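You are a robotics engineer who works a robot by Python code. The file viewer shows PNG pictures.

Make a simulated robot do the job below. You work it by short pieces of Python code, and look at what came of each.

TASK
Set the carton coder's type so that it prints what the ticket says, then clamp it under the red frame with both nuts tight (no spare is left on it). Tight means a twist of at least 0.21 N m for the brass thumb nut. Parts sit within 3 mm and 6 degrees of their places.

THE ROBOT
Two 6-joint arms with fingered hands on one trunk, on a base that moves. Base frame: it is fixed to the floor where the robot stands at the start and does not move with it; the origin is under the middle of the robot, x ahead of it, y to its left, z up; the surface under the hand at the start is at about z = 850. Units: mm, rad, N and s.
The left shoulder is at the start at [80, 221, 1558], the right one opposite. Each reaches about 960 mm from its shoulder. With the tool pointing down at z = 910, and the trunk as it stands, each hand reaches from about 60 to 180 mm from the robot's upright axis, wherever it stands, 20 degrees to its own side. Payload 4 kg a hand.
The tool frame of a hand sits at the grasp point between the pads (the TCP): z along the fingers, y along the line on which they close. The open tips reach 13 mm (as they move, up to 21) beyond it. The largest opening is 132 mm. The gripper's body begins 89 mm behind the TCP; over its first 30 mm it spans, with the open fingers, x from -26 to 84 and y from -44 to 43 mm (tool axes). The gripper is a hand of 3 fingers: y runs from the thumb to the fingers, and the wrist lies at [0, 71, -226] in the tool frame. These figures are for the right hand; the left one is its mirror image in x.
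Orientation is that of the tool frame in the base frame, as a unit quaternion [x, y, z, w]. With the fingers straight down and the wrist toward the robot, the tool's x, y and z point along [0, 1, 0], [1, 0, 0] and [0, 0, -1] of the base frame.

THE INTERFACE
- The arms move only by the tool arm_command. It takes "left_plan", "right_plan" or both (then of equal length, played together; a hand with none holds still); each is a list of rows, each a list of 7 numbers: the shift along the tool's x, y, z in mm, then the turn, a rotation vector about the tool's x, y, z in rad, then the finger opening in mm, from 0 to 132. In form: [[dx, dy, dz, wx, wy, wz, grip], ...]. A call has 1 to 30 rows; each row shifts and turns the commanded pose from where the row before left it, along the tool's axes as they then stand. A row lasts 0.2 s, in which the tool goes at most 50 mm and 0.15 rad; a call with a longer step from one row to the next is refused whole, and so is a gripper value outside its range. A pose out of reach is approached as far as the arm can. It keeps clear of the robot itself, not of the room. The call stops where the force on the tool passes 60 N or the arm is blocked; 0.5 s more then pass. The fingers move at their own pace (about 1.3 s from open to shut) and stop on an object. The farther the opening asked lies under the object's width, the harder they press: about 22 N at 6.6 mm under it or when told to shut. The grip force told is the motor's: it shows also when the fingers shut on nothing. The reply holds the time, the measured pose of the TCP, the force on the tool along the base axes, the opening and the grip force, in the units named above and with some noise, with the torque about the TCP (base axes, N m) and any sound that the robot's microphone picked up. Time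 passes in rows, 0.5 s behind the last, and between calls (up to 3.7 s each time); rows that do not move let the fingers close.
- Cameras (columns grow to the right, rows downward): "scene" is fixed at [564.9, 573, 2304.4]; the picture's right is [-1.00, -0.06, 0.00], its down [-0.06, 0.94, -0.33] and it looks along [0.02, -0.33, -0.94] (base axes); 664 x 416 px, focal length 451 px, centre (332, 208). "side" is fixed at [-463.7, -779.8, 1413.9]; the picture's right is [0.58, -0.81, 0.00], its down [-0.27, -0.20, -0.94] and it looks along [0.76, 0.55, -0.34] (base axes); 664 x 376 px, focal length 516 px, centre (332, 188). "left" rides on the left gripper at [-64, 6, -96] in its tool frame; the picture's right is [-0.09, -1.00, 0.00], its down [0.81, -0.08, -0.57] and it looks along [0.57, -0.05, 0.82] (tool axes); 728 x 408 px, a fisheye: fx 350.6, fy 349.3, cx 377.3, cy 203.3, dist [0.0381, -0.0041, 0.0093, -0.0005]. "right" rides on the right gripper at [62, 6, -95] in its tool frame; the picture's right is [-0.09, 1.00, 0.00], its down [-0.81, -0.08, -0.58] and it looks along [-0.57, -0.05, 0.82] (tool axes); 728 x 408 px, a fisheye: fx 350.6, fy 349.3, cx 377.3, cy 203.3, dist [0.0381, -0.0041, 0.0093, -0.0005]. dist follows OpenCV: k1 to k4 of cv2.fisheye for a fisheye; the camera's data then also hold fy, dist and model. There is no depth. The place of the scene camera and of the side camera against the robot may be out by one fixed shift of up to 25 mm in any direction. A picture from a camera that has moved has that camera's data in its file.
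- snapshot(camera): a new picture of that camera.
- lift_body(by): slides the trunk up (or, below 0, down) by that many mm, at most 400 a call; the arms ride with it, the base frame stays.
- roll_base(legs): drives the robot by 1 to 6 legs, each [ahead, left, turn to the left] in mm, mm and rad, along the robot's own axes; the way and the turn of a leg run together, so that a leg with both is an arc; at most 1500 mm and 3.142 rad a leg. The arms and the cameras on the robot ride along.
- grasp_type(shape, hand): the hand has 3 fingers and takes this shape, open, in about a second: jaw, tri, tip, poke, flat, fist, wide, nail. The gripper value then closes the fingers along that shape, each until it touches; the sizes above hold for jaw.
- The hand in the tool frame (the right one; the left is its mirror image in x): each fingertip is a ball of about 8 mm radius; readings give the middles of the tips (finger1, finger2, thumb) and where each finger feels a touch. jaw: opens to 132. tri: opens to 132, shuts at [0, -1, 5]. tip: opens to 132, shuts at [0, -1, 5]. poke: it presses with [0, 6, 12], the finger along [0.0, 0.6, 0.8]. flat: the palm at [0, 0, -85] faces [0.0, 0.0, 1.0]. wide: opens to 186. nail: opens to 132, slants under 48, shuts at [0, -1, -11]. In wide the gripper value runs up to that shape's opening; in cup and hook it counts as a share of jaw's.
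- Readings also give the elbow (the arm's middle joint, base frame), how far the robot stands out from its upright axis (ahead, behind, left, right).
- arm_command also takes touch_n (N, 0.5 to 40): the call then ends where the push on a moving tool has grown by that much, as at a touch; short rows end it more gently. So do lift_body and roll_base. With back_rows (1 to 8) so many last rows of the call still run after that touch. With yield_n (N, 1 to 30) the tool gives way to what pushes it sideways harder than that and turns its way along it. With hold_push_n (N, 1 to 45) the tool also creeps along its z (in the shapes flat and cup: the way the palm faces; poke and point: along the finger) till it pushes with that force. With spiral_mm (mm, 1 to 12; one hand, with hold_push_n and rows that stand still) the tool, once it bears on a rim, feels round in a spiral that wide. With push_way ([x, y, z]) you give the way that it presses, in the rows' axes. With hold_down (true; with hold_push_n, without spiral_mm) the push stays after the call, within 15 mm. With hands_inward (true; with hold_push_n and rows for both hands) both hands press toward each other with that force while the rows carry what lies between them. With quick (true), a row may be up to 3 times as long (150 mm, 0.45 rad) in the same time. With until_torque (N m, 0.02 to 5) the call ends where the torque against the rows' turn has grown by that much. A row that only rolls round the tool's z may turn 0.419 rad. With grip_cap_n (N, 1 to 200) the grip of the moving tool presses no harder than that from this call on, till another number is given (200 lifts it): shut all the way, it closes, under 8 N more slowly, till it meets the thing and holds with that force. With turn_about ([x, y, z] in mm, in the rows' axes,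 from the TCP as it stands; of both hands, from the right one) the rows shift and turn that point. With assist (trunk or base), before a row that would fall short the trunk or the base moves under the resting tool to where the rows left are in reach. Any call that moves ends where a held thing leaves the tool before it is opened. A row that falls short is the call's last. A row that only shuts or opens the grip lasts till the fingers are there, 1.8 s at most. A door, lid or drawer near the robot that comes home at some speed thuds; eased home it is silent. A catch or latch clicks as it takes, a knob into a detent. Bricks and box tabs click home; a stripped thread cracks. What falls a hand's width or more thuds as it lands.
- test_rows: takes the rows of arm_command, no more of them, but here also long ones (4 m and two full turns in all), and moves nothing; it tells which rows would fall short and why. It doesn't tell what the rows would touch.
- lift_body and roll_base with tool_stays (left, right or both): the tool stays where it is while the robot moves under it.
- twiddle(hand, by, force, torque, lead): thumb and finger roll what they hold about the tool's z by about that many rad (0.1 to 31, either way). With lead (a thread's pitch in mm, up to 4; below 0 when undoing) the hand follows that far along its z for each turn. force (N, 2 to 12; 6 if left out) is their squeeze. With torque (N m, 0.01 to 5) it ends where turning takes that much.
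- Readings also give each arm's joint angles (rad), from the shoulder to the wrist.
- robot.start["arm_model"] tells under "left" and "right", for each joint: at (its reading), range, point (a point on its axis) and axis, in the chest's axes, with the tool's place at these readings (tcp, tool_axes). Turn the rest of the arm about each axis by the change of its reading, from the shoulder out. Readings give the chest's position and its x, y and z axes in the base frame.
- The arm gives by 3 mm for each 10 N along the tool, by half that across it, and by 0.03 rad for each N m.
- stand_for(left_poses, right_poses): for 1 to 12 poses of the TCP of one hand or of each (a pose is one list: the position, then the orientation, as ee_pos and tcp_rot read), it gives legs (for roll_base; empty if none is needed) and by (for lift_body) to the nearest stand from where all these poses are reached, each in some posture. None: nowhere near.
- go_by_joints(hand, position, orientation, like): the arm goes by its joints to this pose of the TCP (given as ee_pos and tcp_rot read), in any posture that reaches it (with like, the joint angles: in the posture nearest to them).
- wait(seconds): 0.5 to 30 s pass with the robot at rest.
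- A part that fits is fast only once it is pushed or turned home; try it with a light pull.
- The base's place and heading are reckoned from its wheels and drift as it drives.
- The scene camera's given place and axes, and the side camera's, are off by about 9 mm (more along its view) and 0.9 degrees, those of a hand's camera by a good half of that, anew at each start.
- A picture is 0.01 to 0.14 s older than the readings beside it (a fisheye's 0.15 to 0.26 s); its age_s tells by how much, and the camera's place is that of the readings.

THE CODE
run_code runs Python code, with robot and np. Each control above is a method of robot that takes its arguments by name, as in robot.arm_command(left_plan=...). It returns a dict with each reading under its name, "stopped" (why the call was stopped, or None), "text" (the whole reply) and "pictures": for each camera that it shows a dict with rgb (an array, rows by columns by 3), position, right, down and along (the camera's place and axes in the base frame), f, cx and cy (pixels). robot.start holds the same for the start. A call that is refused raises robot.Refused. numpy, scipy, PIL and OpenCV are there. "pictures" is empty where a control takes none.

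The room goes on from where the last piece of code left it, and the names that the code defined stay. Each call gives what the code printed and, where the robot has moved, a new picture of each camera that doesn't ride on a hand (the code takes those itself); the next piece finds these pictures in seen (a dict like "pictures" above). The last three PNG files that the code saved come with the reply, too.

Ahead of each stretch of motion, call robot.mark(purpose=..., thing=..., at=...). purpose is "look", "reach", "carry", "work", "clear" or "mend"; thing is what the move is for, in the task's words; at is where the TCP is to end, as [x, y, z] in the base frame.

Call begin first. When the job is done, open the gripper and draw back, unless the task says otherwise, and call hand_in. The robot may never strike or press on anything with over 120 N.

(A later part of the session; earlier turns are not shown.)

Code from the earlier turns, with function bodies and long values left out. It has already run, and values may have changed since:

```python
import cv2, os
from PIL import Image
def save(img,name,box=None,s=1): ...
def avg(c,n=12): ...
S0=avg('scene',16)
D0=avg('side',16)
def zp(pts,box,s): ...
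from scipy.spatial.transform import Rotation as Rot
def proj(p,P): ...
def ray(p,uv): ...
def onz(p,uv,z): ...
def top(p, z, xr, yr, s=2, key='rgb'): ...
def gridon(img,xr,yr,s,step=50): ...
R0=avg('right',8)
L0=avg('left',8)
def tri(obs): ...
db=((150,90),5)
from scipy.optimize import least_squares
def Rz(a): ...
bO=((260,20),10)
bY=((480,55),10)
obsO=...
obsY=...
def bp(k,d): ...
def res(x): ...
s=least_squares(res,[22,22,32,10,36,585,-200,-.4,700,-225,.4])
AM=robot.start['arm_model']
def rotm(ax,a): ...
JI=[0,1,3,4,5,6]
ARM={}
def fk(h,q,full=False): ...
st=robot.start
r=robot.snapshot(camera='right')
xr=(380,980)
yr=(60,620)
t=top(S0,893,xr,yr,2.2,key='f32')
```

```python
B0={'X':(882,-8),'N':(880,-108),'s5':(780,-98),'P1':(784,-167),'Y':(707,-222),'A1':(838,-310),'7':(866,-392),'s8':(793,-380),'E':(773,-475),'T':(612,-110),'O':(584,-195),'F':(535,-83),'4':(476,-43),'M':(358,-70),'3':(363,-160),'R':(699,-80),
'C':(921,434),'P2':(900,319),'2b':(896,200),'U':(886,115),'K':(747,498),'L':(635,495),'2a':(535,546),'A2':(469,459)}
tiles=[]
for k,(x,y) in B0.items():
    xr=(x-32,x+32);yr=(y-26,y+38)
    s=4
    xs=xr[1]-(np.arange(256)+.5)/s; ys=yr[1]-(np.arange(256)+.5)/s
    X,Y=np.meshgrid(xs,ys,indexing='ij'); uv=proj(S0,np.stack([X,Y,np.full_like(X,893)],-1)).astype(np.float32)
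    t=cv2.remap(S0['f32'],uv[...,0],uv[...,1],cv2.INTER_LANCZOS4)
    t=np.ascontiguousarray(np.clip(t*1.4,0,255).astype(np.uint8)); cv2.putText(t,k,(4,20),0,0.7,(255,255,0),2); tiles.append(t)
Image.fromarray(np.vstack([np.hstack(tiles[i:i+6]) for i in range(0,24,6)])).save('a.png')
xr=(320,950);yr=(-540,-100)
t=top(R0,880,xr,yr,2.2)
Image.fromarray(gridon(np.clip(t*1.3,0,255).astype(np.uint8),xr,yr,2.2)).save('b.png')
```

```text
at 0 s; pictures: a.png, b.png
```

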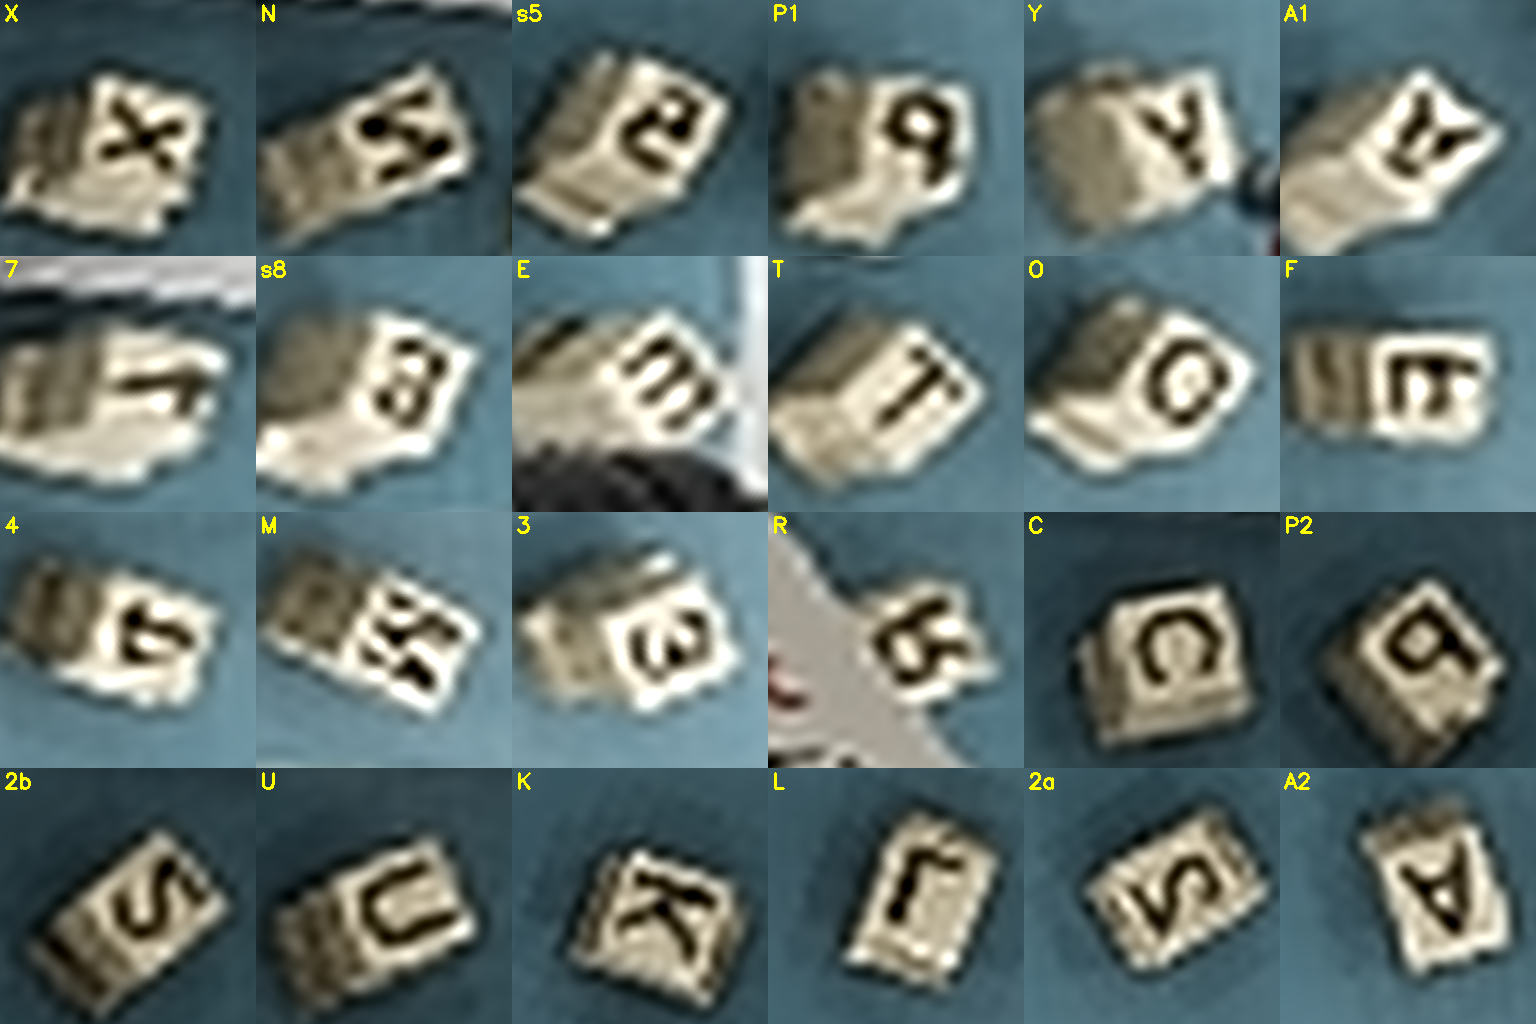

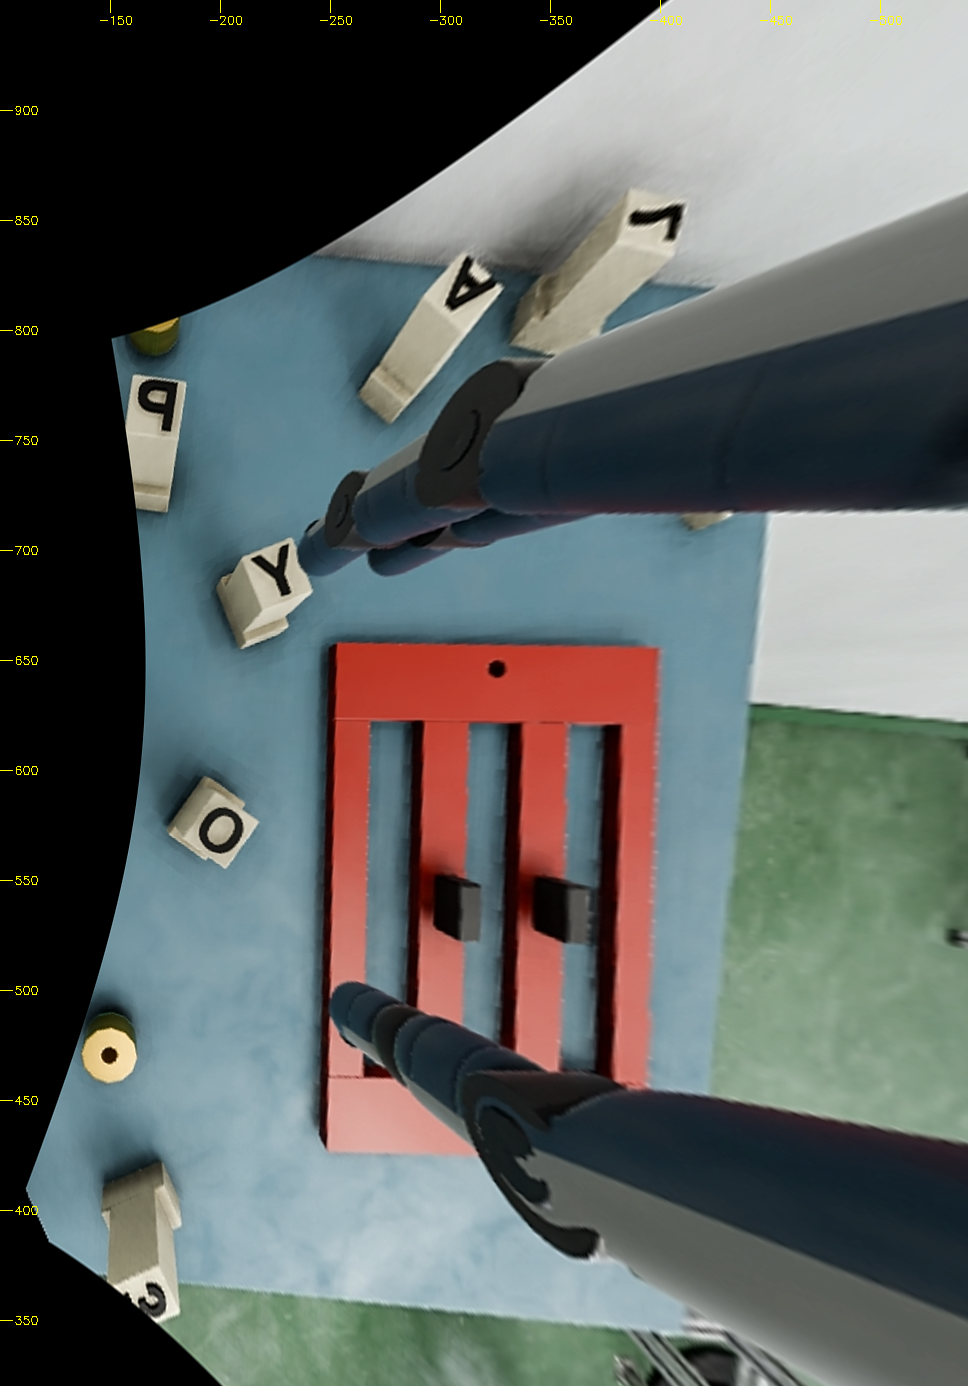

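```python
import time
deg=np.pi/180
U0={'X':75,'N':115,'s5':-35,'P1':-6,'Y':21,'A1':145,'7':-105,'s8':-25,'E':40,'T':-45,'O':-35,'F':90,'4':75,'M':65,'3':110,'R':30,'C':100,'P2':45,'2b':130,'U':115,'K':68,'L':160,'2a':-57,'A2':-162}
ZT=846.
BLK={k:np.array([v[0]-3,v[1]-3,U0[k]*deg]) for k,v in B0.items()}
HOLD=np.array([482.,234.,-4.7*deg]); PC,PR=28.3,55.; ZP=ZT+20
def cell(r,c):
    o=Rz(HOLD[2])@np.array([(2-r)*PR,(c-4)*PC,0]); return np.array([HOLD[0]+o[0],HOLD[1]+o[1],ZP])
GOAL={'L':(1,1),'O':(1,2),'T':(1,3),'2a':(1,5),'3':(1,6),'7':(1,7),'E':(2,1),'X':(2,2),'P1':(2,3),'M':(2,5),'A1':(2,6),'Y':(2,7),'2b':(3,1),'4':(3,2),'P2':(3,4),'A2':(3,5),'C':(3,6),'K':(3,7)}
RD=np.array([[0,1.,0],[1,0,0],[0,0,-1]])
def Ry(a): return rotm([0,1,0],a)
def Rx(a): return rotm([1,0,0],a)
def Rtool(yaw,beta=0,alpha=0): return Rz(yaw)@RD@Ry(beta)@Rx(alpha)
def chestT(b):  # b = x,y,heading,dz
    R=Rz(b[2]); return R, R@np.array([8.7,1.0,0])+np.array([b[0],b[1],1554.8+b[3]])
def rlog(R):
    v=np.array([R[2,1]-R[1,2],R[0,2]-R[2,0],R[1,0]-R[0,1]])/2; s=np.linalg.norm(v); c=(np.trace(R)-1)/2
    if s<1e-6 and c<0: return Rot.from_matrix(R).as_rotvec()
    return v*(np.arctan2(s,c)/s if s>1e-9 else 1)
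def ik(h,p,R,b,q0,it=30):
    C,c=chestT(b); p=C.T@(p-c); R=C.T@R; q=np.array(q0,float)
    for i in range(it):
        pp,RR,P,A=fk(h,q,True); e=np.r_[(p-pp)/300,rlog(R@RR.T)]
        if np.linalg.norm(e)<2e-4: break
        J=np.vstack([np.cross(A,pp-P).T/300,A.T]); dq=J.T@np.linalg.solve(J@J.T+1e-4*np.eye(6),e)
        dq*=min(1,0.5/np.abs(dq).max()); q[JI]+=dq
    return q,np.linalg.norm(e)
def margin(h,q):
    r=ARM[h]['rng'][JI]; return np.minimum(q[JI]-r[:,0],r[:,1]-q[JI])
# closed form: wrist centre then wrist angles
def ikc(h,p,R,b):
    C,c=chestT(b); p=C.T@(p-c); R=C.T@R
    if h=='left': M=np.diag([1,-1,1.]); p=M@p+np.array([0,-1.6,0]); R=M@R@np.diag([-1,1,1.])
    m=ARM['right']; w0=m['pt'][5]; wt=m['R'].T@(w0-m['tcp']); w=p+R@wt
    s=m['pt'][1]; d=w-s; q=np.zeros(7); q[0]=-np.arctan2(d[1],d[0]); rr=np.hypot(d[0],d[1])
    u=m['pt'][3]-s; f=w0-m['pt'][3]; a=np.hypot(u[0],u[2]); bb=np.hypot(f[0],f[2]); D=np.hypot(rr,d[2])
    if D>a+bb-0.5: return []
    g=np.arccos((D*D-a*a-bb*bb)/(2*a*bb)); au=np.arctan2(d[2],rr)-np.arctan2(bb*np.sin(g),a+bb*np.cos(g))
    au0=np.arctan2(u[2],u[0]); g0=np.arctan2(f[2],f[0])-au0
    q[1]=m['at'][1]+au-au0; q[3]=m['at'][3]+g-g0
    R3=rotm(m['ax'][0],q[0])@rotm(m['ax'][1],q[1]+q[3]-m['at'][1]-m['at'][3])
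    a5=m['ax'][4];a6=m['ax'][5];a7=m['ax'][6]; T=R3.T@R@m['R'].T; v=T@a7
    out=[]; n=np.cross(a6,a5); ph0=np.arctan2(a7@n,a7@a5)
    for sg in (-1,1):
        ph=sg*np.arccos(np.clip(v@a5,-1,1)); qq=q.copy(); qq[5]=m['at'][5]+ph-ph0
        v1=rotm(a6,ph-ph0)@a7; x1=v1-a5*(v1@a5); x2=v-a5*(v@a5); qq[4]=np.arctan2(np.cross(x1,x2)@a5,x1@x2)
        T7=(rotm(a5,qq[4])@rotm(a6,ph-ph0)).T@T; qq[6]=rlog(T7)@a7; out.append(qq)
    return out
def mirror_test():
    for h in ('left','right'):
        R=Rot.from_quat(st[h+'_tcp_rot']).as_matrix(); print(h,[q.round(3) for q in ikc(h,np.array(st[h+'_ee_pos']),R,[0,0,0,0])],st[h+'_joint angles'])
mirror_test()
# obstacles
WN=np.array([1,-0.0844,0]);WN/=np.linalg.norm(WN); WP=np.array([926.,0,0])
TK=dict(o=np.array([785.,-20,ZT+4]),e=np.array([70.8,416.6,0]),u=np.array([-155.8,22.3,262.]),f=np.array([-195.,31,0]))
def d_rect(P,o,a,b):
    d=P-o; s=np.clip(d@a/(a@a),0,1); t=np.clip(d@b/(b@b),0,1); return np.linalg.norm(d-s[:,None]*a-t[:,None]*b,axis=1)
GUS=[]
for s_ in (0.2,0.8):
    o=TK['o']+TK['e']*s_; A_=o+TK['f']*0.9; B_=o+TK['u']*0.75
    GUS+=[A_+(B_-A_)*t for t in np.linspace(0,1,14)]
GUS=np.array(GUS)
def d_ticket(P): return np.minimum(np.minimum(d_rect(P,TK['o'],TK['e'],TK['u']),d_rect(P,TK['o'],TK['e'],TK['f'])),np.linalg.norm(P[:,None]-GUS[None],axis=2).min(1))-2
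def hand_sph(h,g):
    S=[]
    def cap(a,b,r0,r1,n):
        for t in np.linspace(0,1,n): S.append(np.r_[np.array(a)*(1-t)+np.array(b)*t,r0*(1-t)+r1*t])
    for x in (-12,12):
        cap([x,g/2+8,5],[x,g/2+22,-45],8,11,6); cap([x,g/2+22,-45],[x,28,-90],11,12,4)
    cap([0,-g/2-8,4],[0,-g/2-22,-45],8,11,6); cap([0,-g/2-22,-45],[0,-28,-90],11,12,4)
    cap([0,-14,-113],[0,14,-113],32,32,3); cap([0,8,-140],[0,45,-195],40,40,3); cap([40,6,-112],[68,6,-103],16,21,3); cap([-25,20,-115],[-25,20,-115],22,22,1)
    S=np.array(S)
    if h=='left': S[:,0]*=-1
    return S
HS={}
def body(h,p,R,q,b,g=45):
    if (h,g) not in HS: HS[h,g]=hand_sph(h,g)
    S=HS[h,g]; P=S[:,:3]@R.T+p; r=S[:,3]
    C,c=chestT(b); _,_,J,A=fk(h,q,True); J=J@C.T+c; A=A@C.T
    w=J[4];e=J[2];s=J[1]; k=J[3]
    ex=[np.r_[w+A[4]*18,50],np.r_[w-A[4]*18,50]]+[np.r_[w+(k-w)*t,46+8*t] for t in np.linspace(0.2,1,5)]+[np.r_[(k+e)/2,62],np.r_[e,76]]+[np.r_[e+(s-e)*t,60] for t in (.25,.5,.75)]
    ex=np.array(ex); return np.vstack([P,ex[:,:3]]),np.r_[r,ex[:,3]]
def clear(h,p,R,q,b,g=45):
    P,r=body(h,p,R,q,b,g); return ((WP-P)@WN-r).min(),(d_ticket(P)-r).min()
def best(h,p,R,b):
    o=None
    for q in ikc(h,p,R,b):
        m=margin(h,q).min()
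        if o is None or (q[5]<0 and m>0.05) or (o[0]<=0.05 and m>o[0]): o=(m,q)
    return o
def options(k,b,hands=('left','right'),betas=(0,15,-15,25,-25,35,-35),goal=None):
    out=[]
    for h in hands:
      for fl in (0,1):
        for be in betas:
            R1=Rtool(BLK[k][2]+fl*np.pi,be*deg); R2=Rtool(HOLD[2]+fl*np.pi,be*deg)
            p1=np.r_[BLK[k][:2],ZT+31]; p2=cell(*(goal or GOAL[k]))+[0,0,31]; ms=[];cs=[]
            for p,R in ((p1,R1),(p2,R2)):
                for dz in (0,55):
                    o=best(h,p+[0,0,dz],R,b)
                    if o is None or o[0]<0.05: ms=None;break
                    ms.append(o[0]); cs.append(clear(h,p+[0,0,dz],R,o[1],b))
                if ms is None:break
            if ms is None: continue
            cs=np.array(cs)
            out.append((h,fl,be,round(min(ms),2),cs[:2].min(0).round(),cs[2:,1].min().round()))
    return out
t0=time.time()
b=[240,0,0,0]
for k in GOAL:
    o=[x for x in options(k,b) if x[4].min()>8 and x[5]>8]
    print(k,[(x[0][0],x[1],x[2],x[3],int(x[4].min()),int(x[5])) for x in o])
print(time.time()-t0)
```

```text
left [array([ 0.31 ,  0.666,  0.   ,  0.663, -0.219, -1.999, -0.331]), array([0.31 , 0.666, 0.   , 0.663, 2.922, 2.   , 2.81 ])] [0.311, 0.656, 0.0, 0.688, -0.216, -2.005, -0.333]
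right [array([-1.00e-03,  6.81e-01,  0.00e+00,  6.36e-01,  1.00e-03, -2.02e+00,
        0.00e+00]), array([-1.000e-03,  6.810e-01,  0.000e+00,  6.360e-01, -3.140e+00,
        2.020e+00, -3.141e+00])] [0.0, 0.677, 0.0, 0.651, 0.0, -2.023, 0.0]
L []
O [('l', 1, 0, np.float64(0.15), 116, 59), ('l', 1, 15, np.float64(0.13), 64, 59), ('l', 1, -15, np.float64(0.45), 149, 59), ('l', 1, 25, np.float64(0.12), 29, 59), ('l', 1, -25, np.float64(0.53), 168, 59), ('l', 1, -35, np.float64(0.55), 175, 59), ('r', 1, 0, np.float64(0.53), 134, 59), ('r', 1, 15, np.float64(0.38), 78, 59), ('r', 1, -15, np.float64(0.52), 175, 59), ('r', 1, 25, np.float64(0.31), 40, 59), ('r', 1, -25, np.float64(0.53), 175, 59), ('r', 1, -35, np.float64(0.22), 175, 59)]
T [('l', 1, -15, np.float64(0.14), 61, 61), ('l', 1, -25, np.float64(0.23), 80, 61), ('l', 1, -35, np.float64(0.31), 86, 61), ('r', 1, 0, np.float64(0.53), 46, 61), ('r', 1, -15, np.float64(0.61), 85, 61), ('r', 1, -25, np.float64(0.59), 85, 61), ('r', 1, -35, np.float64(0.58), 86, 61)]
2a [('l', 1, 0, np.float64(0.06), 134, 65), ('l', 1, -25, np.float64(0.24), 135, 65), ('l', 1, -35, np.float64(0.33), 135, 65)]
3 [('r', 1, 0, np.float64(0.29), 238, 67), ('r', 1, -15, np.float64(0.21), 209, 67), ('r', 1, -25, np.float64(0.1), 189, 67)]
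7 []
E [('r', 0, 0, np.float64(0.08), 12, 40), ('r', 1, 0, np.float64(0.44), 51, 105), ('r', 1, 15, np.float64(0.28), 71, 104), ('r', 1, -15, np.float64(0.31), 33, 105), ('r', 1, 25, np.float64(0.2), 84, 105), ('r', 1, 35, np.float64(0.16), 84, 105)]
X [('r', 1, 35, np.float64(0.2), 21, 107)]
P1 [('r', 1, 0, np.float64(0.18), 75, 109), ('r', 1, 15, np.float64(0.3), 53, 109), ('r', 1, 25, np.float64(0.26), 22, 109), ('r', 1, -25, np.float64(0.16), 75, 109), ('r', 1, -35, np.float64(0.17), 75, 109)]
M [('r', 1, 0, np.float64(0.32), 218, 114), ('r', 1, -15, np.float64(0.35), 205, 114), ('r', 1, -25, np.float64(0.41), 193, 114), ('r', 1, -35, np.float64(0.49), 182, 114)]
A1 [('r', 0, 0, np.float64(0.29), 15, 53)]
Y [('l', 1, 15, np.float64(0.49), 74, 118), ('l', 1, 25, np.float64(0.39), 65, 118), ('l', 1, 35, np.float64(0.27), 59, 118), ('r', 1, 0, np.float64(0.42), 151, 118), ('r', 1, -15, np.float64(0.48), 145, 118), ('r', 1, -25, np.float64(0.49), 137, 118), ('r', 1, -35, np.float64(0.5), 129, 118)]
2b []
4 [('r', 1, 0, np.float64(0.36), 105, 158), ('r', 1, 15, np.float64(0.21), 104, 159), ('r', 1, -15, np.float64(0.37), 103, 158), ('r', 1, 25, np.float64(0.05), 103, 158), ('r', 1, -25, np.float64(0.36), 93, 157), ('r', 1, 35, np.float64(0.13), 103, 158), ('r', 1, -35, np.float64(0.36), 86, 156)]
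P2 []
A2 []
C []
K [('l', 1, 25, np.float64(0.23), 19, 170), ('l', 1, 35, np.float64(0.11), 44, 170)]
0.7155284881591797
at 0 s; pictures: none, as the robot has not moved
```

```python
LG=['L','2a','A2','K','C','P2','2b']; RG=[k for k in GOAL if k not in LG]
def score(k,b,h):
    bs=None
    for x in options(k,b,hands=(h,),betas=(0,12,-12,20,-20,28,-28,35,-35,42,-42)):
        s=min(x[3]*100,x[4].min(),x[5],30)-abs(x[2])*0.1
        if bs is None or s>bs[0]: bs=(round(s),x[1],x[2],x[3],int(x[4].min()),int(x[5]))
    return bs or (-99,)
t0=time.time()
for bx in (230,280):
  for by in (150,250,350):
    for th in (0,):
      for dz in (20,-60):
        b=[bx,by,th,dz]; print(b,{k:score(k,b,'left')[:3] for k in LG})
print(time.time()-t0)
for bx in (230,270):
  for by in (-100,0,100):
      for dz in (20,-80):
        b=[bx,by,0,dz]; print(b,{k:score(k,b,'right')[:3] for k in RG})
```

```text
[230, 150, 0, 20] {'L': (-99,), '2a': (29, 1, -12), 'A2': (-99,), 'K': (27, 1, 28), 'C': (-17, 1, 28), 'P2': (14, 1, 0), '2b': (-22, 0, -20)}
[230, 150, 0, -60] {'L': (-99,), '2a': (28, 1, -20), 'A2': (-99,), 'K': (26, 1, 35), 'C': (-26, 1, 12), 'P2': (-8, 1, -12), '2b': (-99,)}
[230, 250, 0, 20] {'L': (6, 0, -28), '2a': (30, 1, 0), 'A2': (-99,), 'K': (27, 1, 28), 'C': (-39, 1, 42), 'P2': (-4, 1, 12), '2b': (-99,)}
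[230, 250, 0, -60] {'L': (-99,), '2a': (29, 1, -12), 'A2': (-99,), 'K': (22, 1, 35), 'C': (-17, 1, 12), 'P2': (-25, 1, 0), '2b': (-44, 0, -28)}
[230, 350, 0, 20] {'L': (5, 0, -42), '2a': (30, 1, 0), 'A2': (19, 0, -28), 'K': (27, 1, 28), 'C': (14, 0, -35), 'P2': (-40, 1, 28), '2b': (-99,)}
[230, 350, 0, -60] {'L': (2, 0, -28), '2a': (30, 1, 0), 'A2': (3, 0, -28), 'K': (27, 1, 28), 'C': (-4, 0, -42), 'P2': (12, 0, -35), '2b': (-99,)}
[280, 150, 0, 20] {'L': (-99,), '2a': (28, 1, -20), 'A2': (-99,), 'K': (27, 1, 28), 'C': (12, 1, 12), 'P2': (-5, 1, 0), '2b': (-25, 0, -12)}
[280, 150, 0, -60] {'L': (-99,), '2a': (22, 1, -35), 'A2': (-99,), 'K': (18, 1, 28), 'C': (-25, 1, 0), 'P2': (-28, 1, -20), '2b': (-49, 0, -28)}
[280, 250, 0, 20] {'L': (5, 0, -28), '2a': (30, 1, 0), 'A2': (13, 0, -28), 'K': (23, 1, 28), 'C': (13, 1, 12), 'P2': (11, 1, 0), '2b': (-9, 0, -12)}
[280, 250, 0, -60] {'L': (3, 0, -42), '2a': (28, 1, -12), 'A2': (-99,), 'K': (14, 1, 28), 'C': (-28, 1, 0), 'P2': (-2, 0, -42), '2b': (-44, 0, -12)}
[280, 350, 0, 20] {'L': (4, 0, -42), '2a': (30, 1, 0), 'A2': (21, 0, -20), 'K': (27, 1, 28), 'C': (14, 0, -35), 'P2': (14, 0, -35), '2b': (-99,)}
[280, 350, 0, -60] {'L': (1, 0, -28), '2a': (29, 1, 12), 'A2': (4, 0, -20), 'K': (26, 1, 35), 'C': (12, 0, -35), 'P2': (14, 0, -35), '2b': (-26, 0, -12)}
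2.320460081100464
[230, -100, 0, 20] {'O': (30, 1, 0), 'T': (30, 1, 0), '3': (27, 1, -28), '7': (-99,), 'E': (30, 1, 0), 'X': (-99,), 'P1': (30, 1, 0), 'M': (26, 1, -35), 'A1': (-99,), 'Y': (26, 1, -42), '4': (30, 1, 0)}
[230, -100, 0, -80] {'O': (30, 1, 0), 'T': (29, 1, -12), '3': (28, 1, -20), '7': (2, 1, -12), 'E': (30, 1, 0), 'X': (-4, 1, 20), 'P1': (30, 1, 0), 'M': (27, 1, 0), 'A1': (7, 0, 12), 'Y': (15, 1, -42), '4': (29, 1, -12)}
[230, 0, 0, 20] {'O': (30, 1, 0), 'T': (30, 1, 0), '3': (30, 1, 0), '7': (2, 1, -12), 'E': (30, 1, 0), 'X': (11, 1, 28), 'P1': (29, 1, 12), 'M': (30, 1, 0), 'A1': (7, 0, 12), 'Y': (30, 1, 0), '4': (30, 1, 0)}
[230, 0, 0, -80] {'O': (30, 1, 0), 'T': (30, 1, 0), '3': (15, 1, 0), '7': (2, 1, -12), 'E': (29, 1, -12), 'X': (3, 1, 28), 'P1': (26, 1, -35), 'M': (26, 1, -35), 'A1': (9, 0, 0), 'Y': (30, 1, 0), '4': (29, 1, -12)}
[230, 100, 0, 20] {'O': (30, 1, 0), 'T': (30, 1, 0), '3': (-1, 0, 0), '7': (1, 1, -20), 'E': (29, 1, 12), 'X': (11, 1, 28), 'P1': (26, 1, -42), 'M': (29, 1, -12), 'A1': (15, 0, 0), 'Y': (30, 1, 0), '4': (30, 1, 0)}
[230, 100, 0, -80] {'O': (30, 1, 0), 'T': (30, 1, 0), '3': (-6, 0, 20), '7': (2, 1, -12), 'E': (30, 1, 0), 'X': (-4, 1, 20), 'P1': (14, 1, -35), 'M': (15, 1, -12), 'A1': (-1, 0, 20), 'Y': (30, 1, 0), '4': (29, 1, -12)}
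[270, -100, 0, 20] {'O': (30, 1, 0), 'T': (30, 1, 0), '3': (28, 1, -20), '7': (0, 1, -35), 'E': (30, 1, 0), 'X': (-19, 1, 12), 'P1': (30, 1, 0), 'M': (29, 1, -12), 'A1': (-9, 0, 28), 'Y': (26, 1, -35), '4': (28, 1, -12)}
[270, -100, 0, -80] {'O': (30, 1, 0), 'T': (29, 1, -12), '3': (27, 1, -28), '7': (2, 1, -12), 'E': (29, 1, -12), 'X': (11, 1, 28), 'P1': (30, 1, 0), 'M': (25, 1, -12), 'A1': (7, 0, 12), 'Y': (16, 1, -42), '4': (24, 1, -28)}
[270, 0, 0, 20] {'O': (30, 1, 0), 'T': (30, 1, 0), '3': (29, 1, -12), '7': (2, 1, -12), 'E': (30, 1, 0), 'X': (11, 1, 28), 'P1': (29, 1, 12), 'M': (28, 1, -20), 'A1': (15, 0, 0), 'Y': (30, 1, 0), '4': (29, 1, 0)}
[270, 0, 0, -80] {'O': (27, 1, 0), 'T': (30, 1, 0), '3': (14, 1, -12), '7': (2, 1, -12), 'E': (27, 1, -12), 'X': (-19, 1, 12), 'P1': (26, 1, -35), 'M': (26, 1, -42), 'A1': (11, 0, 0), 'Y': (30, 1, 0), '4': (27, 1, -12)}
[270, 100, 0, 20] {'O': (30, 1, 0), 'T': (30, 1, 0), '3': (-4, 0, 28), '7': (2, 1, -12), 'E': (30, 1, 0), 'X': (11, 1, 28), 'P1': (26, 1, -35), 'M': (17, 1, -12), 'A1': (15, 0, 0), 'Y': (30, 1, 0), '4': (29, 1, 0)}
[270, 100, 0, -80] {'O': (26, 1, 0), 'T': (30, 1, 0), '3': (-99,), '7': (2, 1, -12), 'E': (29, 1, -12), 'X': (-19, 1, 12), 'P1': (11, 1, -28), 'M': (-99,), 'A1': (7, 0, 12), 'Y': (29, 1, -12), '4': (23, 1, -12)}
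at 0 s; pictures: none, as the robot has not moved
```

```python
def body(h,p,R,q,b,g=45):
    if (h,g) not in HS: HS[h,g]=hand_sph(h,g)
    S=HS[h,g]; P=S[:,:3]@R.T+p; r=S[:,3]
    C,c=chestT(b); _,_,J,A=fk(h,q,True); J=J@C.T+c; A=A@C.T
    w=J[4];e=J[2];s=J[1]; k=J[3]
    ex=[np.r_[w+A[4]*18,44],np.r_[w-A[4]*18,44]]+[np.r_[w+(k-w)*t,rr] for t,rr in zip(np.linspace(0.2,1,9),(43,43,40,38,38,38,42,48,50))]+[np.r_[(k+e)/2,56],np.r_[e+A[2]*20,60],np.r_[e-A[2]*20,60]]+[np.r_[e+(s-e)*t,56] for t in (.25,.5,.75)]
    ex=np.array(ex); return np.vstack([P,ex[:,:3]]),np.r_[r,ex[:,3]]
def hand_sph(h,g):
    S=[]
    def cap(a,b,r0,r1,n):
        for t in np.linspace(0,1,n): S.append(np.r_[np.array(a)*(1-t)+np.array(b)*t,r0*(1-t)+r1*t])
    km=min(g/2+22,max(45,g/2-5))
    for x in (-12,12):
        cap([x,g/2+8,5],[x,km,-45],8,11,6); cap([x,km,-45],[x,28,-90],11,12,4)
    cap([0,-g/2-8,4],[0,-km,-45],8,11,6); cap([0,-km,-45],[0,-28,-90],11,12,4)
    cap([0,-14,-113],[0,14,-113],31,31,3); cap([0,8,-140],[0,45,-195],35,35,3); cap([40,6,-112],[68,6,-103],16,20,3); cap([-20,20,-115],[-20,20,-115],22,22,1)
    S=np.array(S)
    if h=='left': S[:,0]*=-1
    return S
HS={}
def overlay(p,box,s,rd,b,shift,g=132):
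    im=cv2.resize(np.ascontiguousarray(p['rgb'][box[1]:box[3],box[0]:box[2]]),None,fx=s,fy=s,interpolation=cv2.INTER_CUBIC)
    for h in ('left','right'):
        P,r=body(h,np.array(rd[h+'_ee_pos']),Rot.from_quat(rd[h+'_tcp_rot']).as_matrix(),np.array(rd[h+'_joint angles']),b,g)
        P=P+shift; uv=(proj(p,P)-box[:2]+.5)*s-.5; z=(P-p['position'])@p['along']
        for a,rr,zz in zip(uv,r,z): cv2.circle(im,(int(a[0]),int(a[1])),int(rr*p['f']/zz*s),(255,0,255),1)
    return im
Image.fromarray(overlay(D0,(90,0,470,240),4,st,[0,0,0,0],np.array([4,4,10]))).save('a.png')
Image.fromarray(overlay(S0,(270,0,560,340),4,st,[0,0,0,0],np.array([4,4,10]))).save('b.png')
```

```text
at 0 s; pictures: a.png, b.png
```

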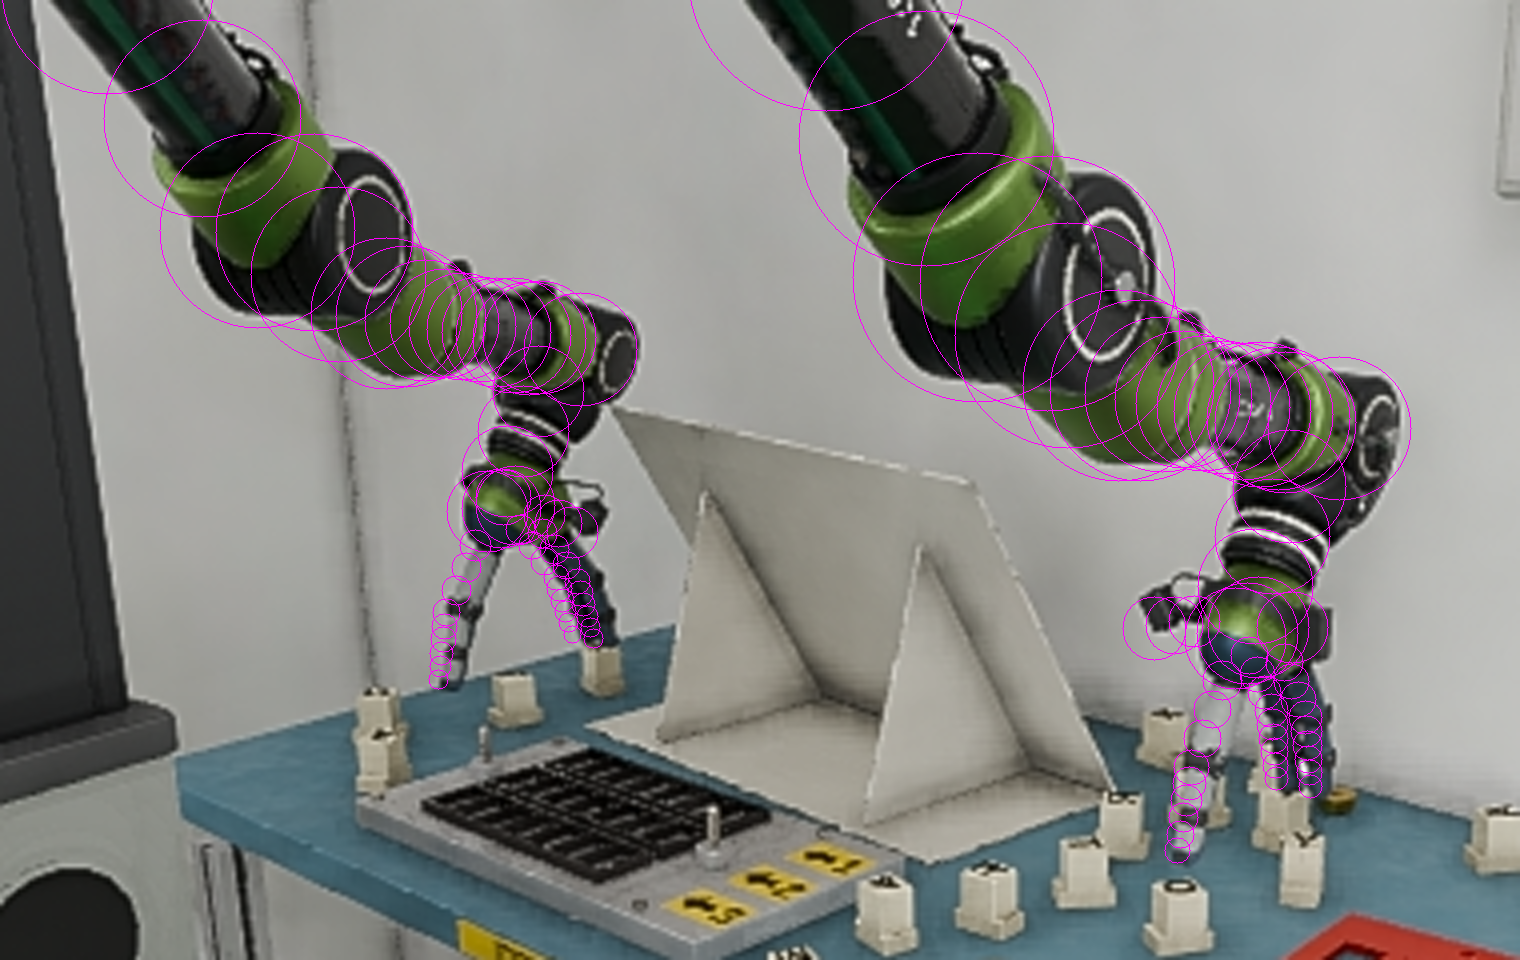

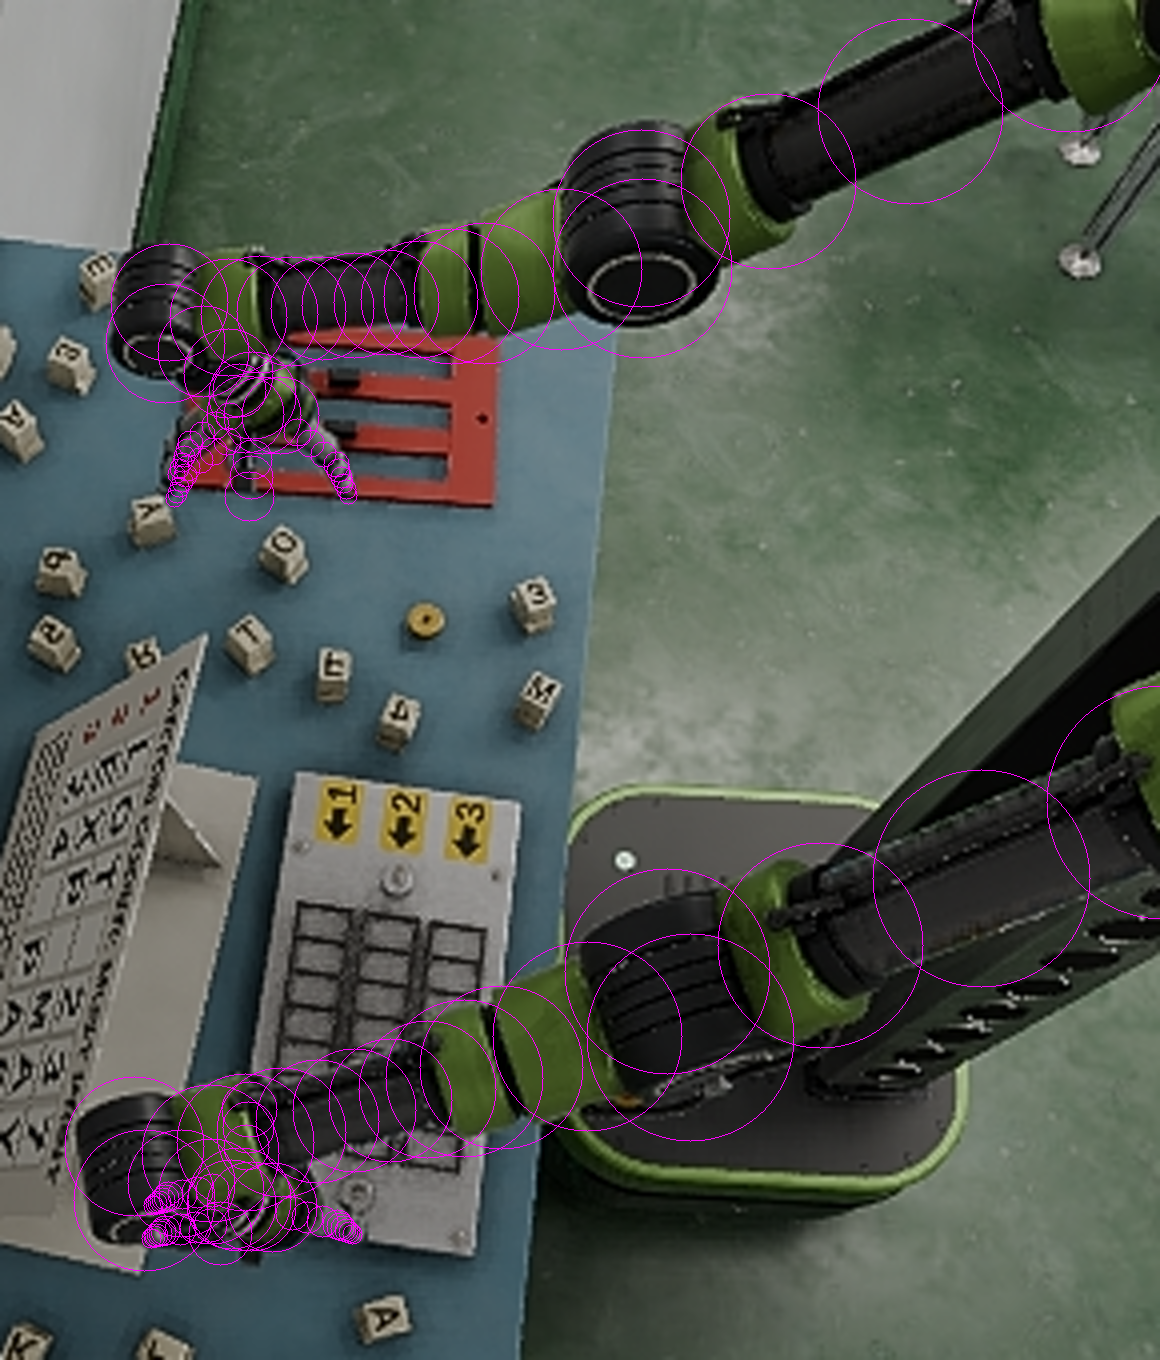

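```python
def hand_sph(h,g):
    S=[]
    def cap(a,b,r0,r1,n):
        for t in np.linspace(0,1,n): S.append(np.r_[np.array(a)*(1-t)+np.array(b)*t,r0*(1-t)+r1*t])
    km=min(g/2+24,max(47,g/2-5))
    for x in (-12,12):
        cap([x,g/2+8,5],[x,km,-45],8,11,6); cap([x,km,-45],[x,28,-90],11,12,4)
    cap([0,-g/2-8,4],[0,-km,-45],8,11,6); cap([0,-km,-45],[0,-28,-90],11,12,4)
    cap([0,-14,-113],[0,14,-113],31,31,3); cap([0,8,-140],[0,45,-195],35,35,3); cap([40,6,-112],[68,6,-103],16,20,3); cap([-28,10,-120],[-28,10,-120],24,24,1)
    S=np.array(S)
    if h=='left': S[:,0]*=-1
    return S
HS={}
BLK={k:np.array([v[0]-7,v[1]+0,U0[k]*deg]) for k,v in B0.items()}
HOLD=np.array([478.,237.,-4.7*deg]); TK['o']=np.array([781.,-17,ZT+4]); WP=np.array([926.,0,0])
def ev(h,p,R,b,dzs=(0,50),g=45):
    m=9;cw=999;ct=999
    for dz in dzs:
        o=best(h,p+[0,0,dz],R,b)
        if o is None or o[0]<0.03: return None
        q=o[1]; mm=margin(h,q); mm[2]=min(mm[2],q[3]-0.36); m=min(m,mm.min(),abs(q[5])-0.05)
        a,c=clear(h,p+[0,0,dz],R,q,b,g); cw=min(cw,a); ct=min(ct,c)
    return m,cw,ct
def opts(k,b,h,goal=None,gs=(0,1,2,3),betas=(0,10,-10,20,-20,30,-30),alphas=(0,)):
    out=[]
    for g in gs:
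      for al in alphas:
        for be in betas:
          e2=ev(h,cell(*(goal or GOAL[k]))+[0,0,33],Rtool(HOLD[2]+g*np.pi/2,be*deg,al*deg),b)
          if e2 is None: continue
          for sym in ((0,2) if k in 'OX' else (0,)):
            e1=ev(h,np.r_[BLK[k][:2],ZT+33],Rtool(BLK[k][2]+(g+sym)*np.pi/2,be*deg,al*deg),b)
            if e1 is None: continue
            s=min(e1[0]*200,e2[0]*200,e1[1]+(15 if k=='7' else 0),e1[2],e2[2],30)-abs(be)*0.1-abs(al)*.5
            out.append((round(s),g,sym,be,al,round(float(e1[0]),2),round(float(e2[0]),2),int(e1[1]),int(e1[2]),int(e2[2])))
    return sorted(out,reverse=True)
t0=time.time()
for bx in (200,230,260,290):
  for by in (50,150,250):
        b=[bx,by,0,25]; print(b,{k:(opts(k,b,'left') or [(-99,)])[0][:4] for k in LG})
print(time.time()-t0)
for bx in (230,270):
  for by in (-50,50,150,250):
        b=[bx,by,0,25]; print(b,{k:(opts(k,b,'right') or [(-99,)])[0][:4] for k in RG+['2b']})
```

```text
[200, 50, 0, 25] {'L': (30, 1, 0, 0), '2a': (30, 3, 0, 0), 'A2': (30, 1, 0, 0), 'K': (27, 2, 0, 30), 'C': (-99,), 'P2': (15, 2, 0, 10), '2b': (12, 1, 0, 10)}
[200, 150, 0, 25] {'L': (30, 1, 0, 0), '2a': (30, 2, 0, 0), 'A2': (30, 1, 0, 0), 'K': (30, 1, 0, 0), 'C': (-99,), 'P2': (12, 1, 0, -10), '2b': (3, 1, 0, 20)}
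[200, 250, 0, 25] {'L': (30, 1, 0, 0), '2a': (30, 2, 0, 0), 'A2': (29, 1, 0, 10), 'K': (30, 1, 0, 0), 'C': (-99,), 'P2': (-4, 2, 0, 20), '2b': (-99,)}
[230, 50, 0, 25] {'L': (30, 1, 0, 0), '2a': (30, 3, 0, 0), 'A2': (30, 1, 0, 0), 'K': (27, 2, 0, 30), 'C': (-18, 2, 0, 30), 'P2': (19, 2, 0, 0), '2b': (10, 1, 0, 0)}
[230, 150, 0, 25] {'L': (30, 1, 0, 0), '2a': (30, 2, 0, 0), 'A2': (30, 1, 0, 0), 'K': (30, 1, 0, 0), 'C': (-13, 1, 0, -10), 'P2': (1, 2, 0, 10), '2b': (14, 1, 0, 10)}
[230, 250, 0, 25] {'L': (30, 1, 0, 0), '2a': (30, 2, 0, 0), 'A2': (25, 1, 0, 10), 'K': (30, 1, 0, 0), 'C': (-6, 1, 0, 20), 'P2': (17, 2, 0, 10), '2b': (-23, 1, 0, 30)}
[260, 50, 0, 25] {'L': (30, 1, 0, 0), '2a': (30, 3, 0, 0), 'A2': (28, 1, 0, 0), 'K': (27, 2, 0, 30), 'C': (0, 2, 0, 20), 'P2': (11, 2, 0, 0), '2b': (10, 1, 0, 0)}
[260, 150, 0, 25] {'L': (30, 1, 0, 0), '2a': (30, 2, 0, 0), 'A2': (30, 1, 0, 0), 'K': (30, 1, 0, 0), 'C': (0, 2, 0, 20), 'P2': (15, 2, 0, 0), '2b': (10, 1, 0, 0)}
[260, 250, 0, 25] {'L': (30, 1, 0, 0), '2a': (30, 2, 0, 0), 'A2': (21, 0, 0, -30), 'K': (30, 1, 0, 0), 'C': (5, 0, 0, -30), 'P2': (2, 2, 0, 0), '2b': (2, 0, 0, -10)}
[290, 50, 0, 25] {'L': (30, 1, 0, 0), '2a': (30, 3, 0, 0), 'A2': (17, 1, 0, 0), 'K': (17, 2, 0, 30), 'C': (14, 2, 0, 10), 'P2': (0, 1, 0, 0), '2b': (2, 1, 0, 0)}
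[290, 150, 0, 25] {'L': (30, 1, 0, 0), '2a': (30, 2, 0, 0), 'A2': (30, 1, 0, 0), 'K': (30, 1, 0, 0), 'C': (-5, 1, 0, 30), 'P2': (6, 0, 0, -20), '2b': (10, 1, 0, 0)}
[290, 250, 0, 25] {'L': (30, 1, 0, 0), '2a': (30, 2, 0, 0), 'A2': (28, 0, 0, -10), 'K': (30, 1, 0, 0), 'C': (15, 0, 0, -30), 'P2': (17, 2, 0, 0), '2b': (14, 1, 0, 10)}
4.289380788803101
[230, -50, 0, 25] {'O': (30, 3, 0, 0), 'T': (30, 3, 0, 0), '3': (28, 2, 0, -20), '7': (21, 2, 0, -20), 'E': (30, 2, 0, 0), 'X': (21, 0, 2, 30), 'P1': (30, 3, 0, 0), 'M': (30, 3, 0, 0), 'A1': (15, 3, 0, -10), 'Y': (30, 3, 0, 0), '4': (30, 2, 0, 0), '2b': (-99,)}
[230, 50, 0, 25] {'O': (30, 3, 0, 0), 'T': (30, 3, 0, 0), '3': (20, 2, 0, 0), '7': (21, 2, 0, -20), 'E': (30, 2, 0, 0), 'X': (21, 2, 0, 30), 'P1': (30, 3, 0, 0), 'M': (30, 3, 0, 0), 'A1': (28, 3, 0, -20), 'Y': (30, 2, 0, 0), '4': (30, 2, 0, 0), '2b': (-99,)}
[230, 150, 0, 25] {'O': (30, 3, 2, 0), 'T': (30, 3, 0, 0), '3': (30, 3, 0, 0), '7': (14, 2, 0, -30), 'E': (27, 2, 0, 30), 'X': (16, 2, 0, 30), 'P1': (30, 3, 0, 0), 'M': (30, 2, 0, 0), 'A1': (28, 3, 0, -20), 'Y': (30, 2, 0, 0), '4': (30, 2, 0, 0), '2b': (-99,)}
[230, 250, 0, 25] {'O': (30, 3, 2, 0), 'T': (30, 3, 0, 0), '3': (30, 3, 0, 0), '7': (-99,), 'E': (-99,), 'X': (14, 2, 2, -20), 'P1': (30, 3, 0, 0), 'M': (27, 0, 0, 30), 'A1': (-99,), 'Y': (30, 2, 0, 0), '4': (30, 2, 0, 0), '2b': (-99,)}
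[270, -50, 0, 25] {'O': (30, 3, 0, 0), 'T': (30, 3, 0, 0), '3': (29, 2, 0, -10), '7': (21, 2, 0, -20), 'E': (30, 2, 0, 0), 'X': (21, 0, 2, 30), 'P1': (30, 2, 0, 0), 'M': (29, 3, 0, -10), 'A1': (28, 3, 0, -20), 'Y': (28, 2, 0, -20), '4': (30, 2, 0, 0), '2b': (-99,)}
[270, 50, 0, 25] {'O': (30, 3, 0, 0), 'T': (30, 3, 0, 0), '3': (16, 2, 0, -10), '7': (21, 2, 0, -20), 'E': (30, 2, 0, 0), 'X': (21, 2, 0, 30), 'P1': (30, 3, 0, 0), 'M': (30, 3, 0, 0), 'A1': (28, 3, 0, -20), 'Y': (30, 2, 0, 0), '4': (30, 2, 0, 0), '2b': (-99,)}
[270, 150, 0, 25] {'O': (30, 3, 2, 0), 'T': (30, 3, 0, 0), '3': (30, 3, 0, 0), '7': (21, 2, 0, -20), 'E': (28, 2, 0, 20), 'X': (17, 2, 2, -10), 'P1': (30, 3, 0, 0), 'M': (10, 3, 0, 10), 'A1': (28, 3, 0, -20), 'Y': (30, 2, 0, 0), '4': (30, 2, 0, 0), '2b': (-99,)}
[270, 250, 0, 25] {'O': (30, 3, 2, 0), 'T': (30, 3, 0, 0), '3': (30, 3, 0, 0), '7': (-99,), 'E': (-99,), 'X': (17, 2, 2, -10), 'P1': (30, 3, 0, 0), 'M': (28, 0, 0, 20), 'A1': (28, 3, 0, -20), 'Y': (30, 2, 0, 0), '4': (29, 2, 0, 10), '2b': (10, 2, 0, 30)}
at 0 s; pictures: none, as the robot has not moved
```

```python
from scipy.optimize import minimize
def pickscore(k,h,b,g,be,al,dzs=(0,45)):
    p=np.r_[BLK[k][:2],ZT+34]; R=Rtool(BLK[k][2]+g*np.pi/2,be*deg,al*deg)
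    e=ev(h,p,R,b,dzs)
    if e is None: return -99
    return min(e[0]*250+10,e[1],e[2],40)-abs(be)*0.05-abs(al)*0.3
def bestpick(k,h,b,als=(0,),gs=range(4)):
    o=[(pickscore(k,h,b,g,be,al),g,be,al) for g in gs for be in range(-35,36,5) for al in als]
    return max(o)
t0=time.time()
for by in (50,120,190,260,330):
    for bx in (230,250,270,290,310):
        b=[bx,by,0,27]
        print(b,[(k,)+tuple(int(round(v)) for v in bestpick(k,'left',b,als=(0,7,-7))) for k in ('C','P2','2b')])
print(time.time()-t0)
```

```text
[230, 50, 0, 27] [('C', -3, 1, 5, 7), ('P2', 19, 2, 0, 0), ('2b', 12, 1, 5, 0)]
[250, 50, 0, 27] [('C', 2, 2, 20, -7), ('P2', 18, 2, 0, 0), ('2b', 10, 1, 5, 0)]
[270, 50, 0, 27] [('C', 14, 2, 10, -7), ('P2', 20, 0, -25, -7), ('2b', 13, 2, 20, -7)]
[290, 50, 0, 27] [('C', 17, 2, 10, -7), ('P2', 18, 0, -20, -7), ('2b', 14, 3, -25, 0)]
[310, 50, 0, 27] [('C', 15, 2, 10, 0), ('P2', 21, 0, -25, 0), ('2b', 14, 2, 25, 0)]
[230, 120, 0, 27] [('C', 11, 0, -25, 0), ('P2', 19, 2, 0, 0), ('2b', 15, 1, 10, 0)]
[250, 120, 0, 27] [('C', 12, 0, -30, 7), ('P2', 19, 2, 0, 0), ('2b', 12, 3, -30, -7)]
[270, 120, 0, 27] [('C', 17, 2, 10, -7), ('P2', 19, 0, -20, -7), ('2b', 12, 3, -20, -7)]
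[290, 120, 0, 27] [('C', 17, 2, 10, -7), ('P2', 21, 0, -25, 0), ('2b', 14, 3, -25, 0)]
[310, 120, 0, 27] [('C', 12, 2, 10, 0), ('P2', 14, 3, 25, 0), ('2b', 13, 2, 20, -7)]
[230, 190, 0, 27] [('C', 22, 0, -30, 7), ('P2', 21, 2, 5, 0), ('2b', 17, 1, 15, 0)]
[250, 190, 0, 27] [('C', 22, 0, -30, 7), ('P2', 19, 2, 0, 0), ('2b', 15, 1, 10, 0)]
[270, 190, 0, 27] [('C', 22, 0, -30, 7), ('P2', 17, 2, 0, 0), ('2b', 15, 1, 5, 7)]
[290, 190, 0, 27] [('C', 21, 0, -30, 7), ('P2', 17, 3, 20, -7), ('2b', 14, 3, -25, 0)]
[310, 190, 0, 27] [('C', 20, 0, -30, 7), ('P2', 16, 3, 20, -7), ('2b', 13, 3, -25, 0)]
[230, 260, 0, 27] [('C', 22, 0, -30, 7), ('P2', 14, 2, 10, 0), ('2b', -4, 1, 30, -7)]
[250, 260, 0, 27] [('C', 22, 0, -30, 7), ('P2', 21, 2, 5, 0), ('2b', 10, 1, 20, 0)]
[270, 260, 0, 27] [('C', 22, 0, -30, 7), ('P2', 20, 2, 0, 7), ('2b', 17, 1, 15, 0)]
[290, 260, 0, 27] [('C', 22, 0, -30, 7), ('P2', 21, 0, -25, 0), ('2b', 15, 1, 10, 7)]
[310, 260, 0, 27] [('C', 22, 0, -30, 7), ('P2', 18, 0, -30, 7), ('2b', 15, 1, 10, 0)]
[230, 330, 0, 27] [('C', 22, 0, -30, 7), ('P2', 7, 1, -5, 7), ('2b', -99, 3, 35, 7)]
[250, 330, 0, 27] [('C', 22, 0, -30, 7), ('P2', 18, 2, 15, -7), ('2b', -99, 3, 35, 7)]
[270, 330, 0, 27] [('C', 22, 0, -30, 7), ('P2', 20, 0, -25, -7), ('2b', -2, 1, 30, -7)]
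[290, 330, 0, 27] [('C', 22, 0, -30, 7), ('P2', 21, 2, 5, 0), ('2b', 8, 0, -10, 7)]
[310, 330, 0, 27] [('C', 22, 0, -30, 7), ('P2', 21, 0, -25, 0), ('2b', 12, 3, -30, -7)]
11.66079831123352
at 0 s; pictures: none, as the robot has not moved
```

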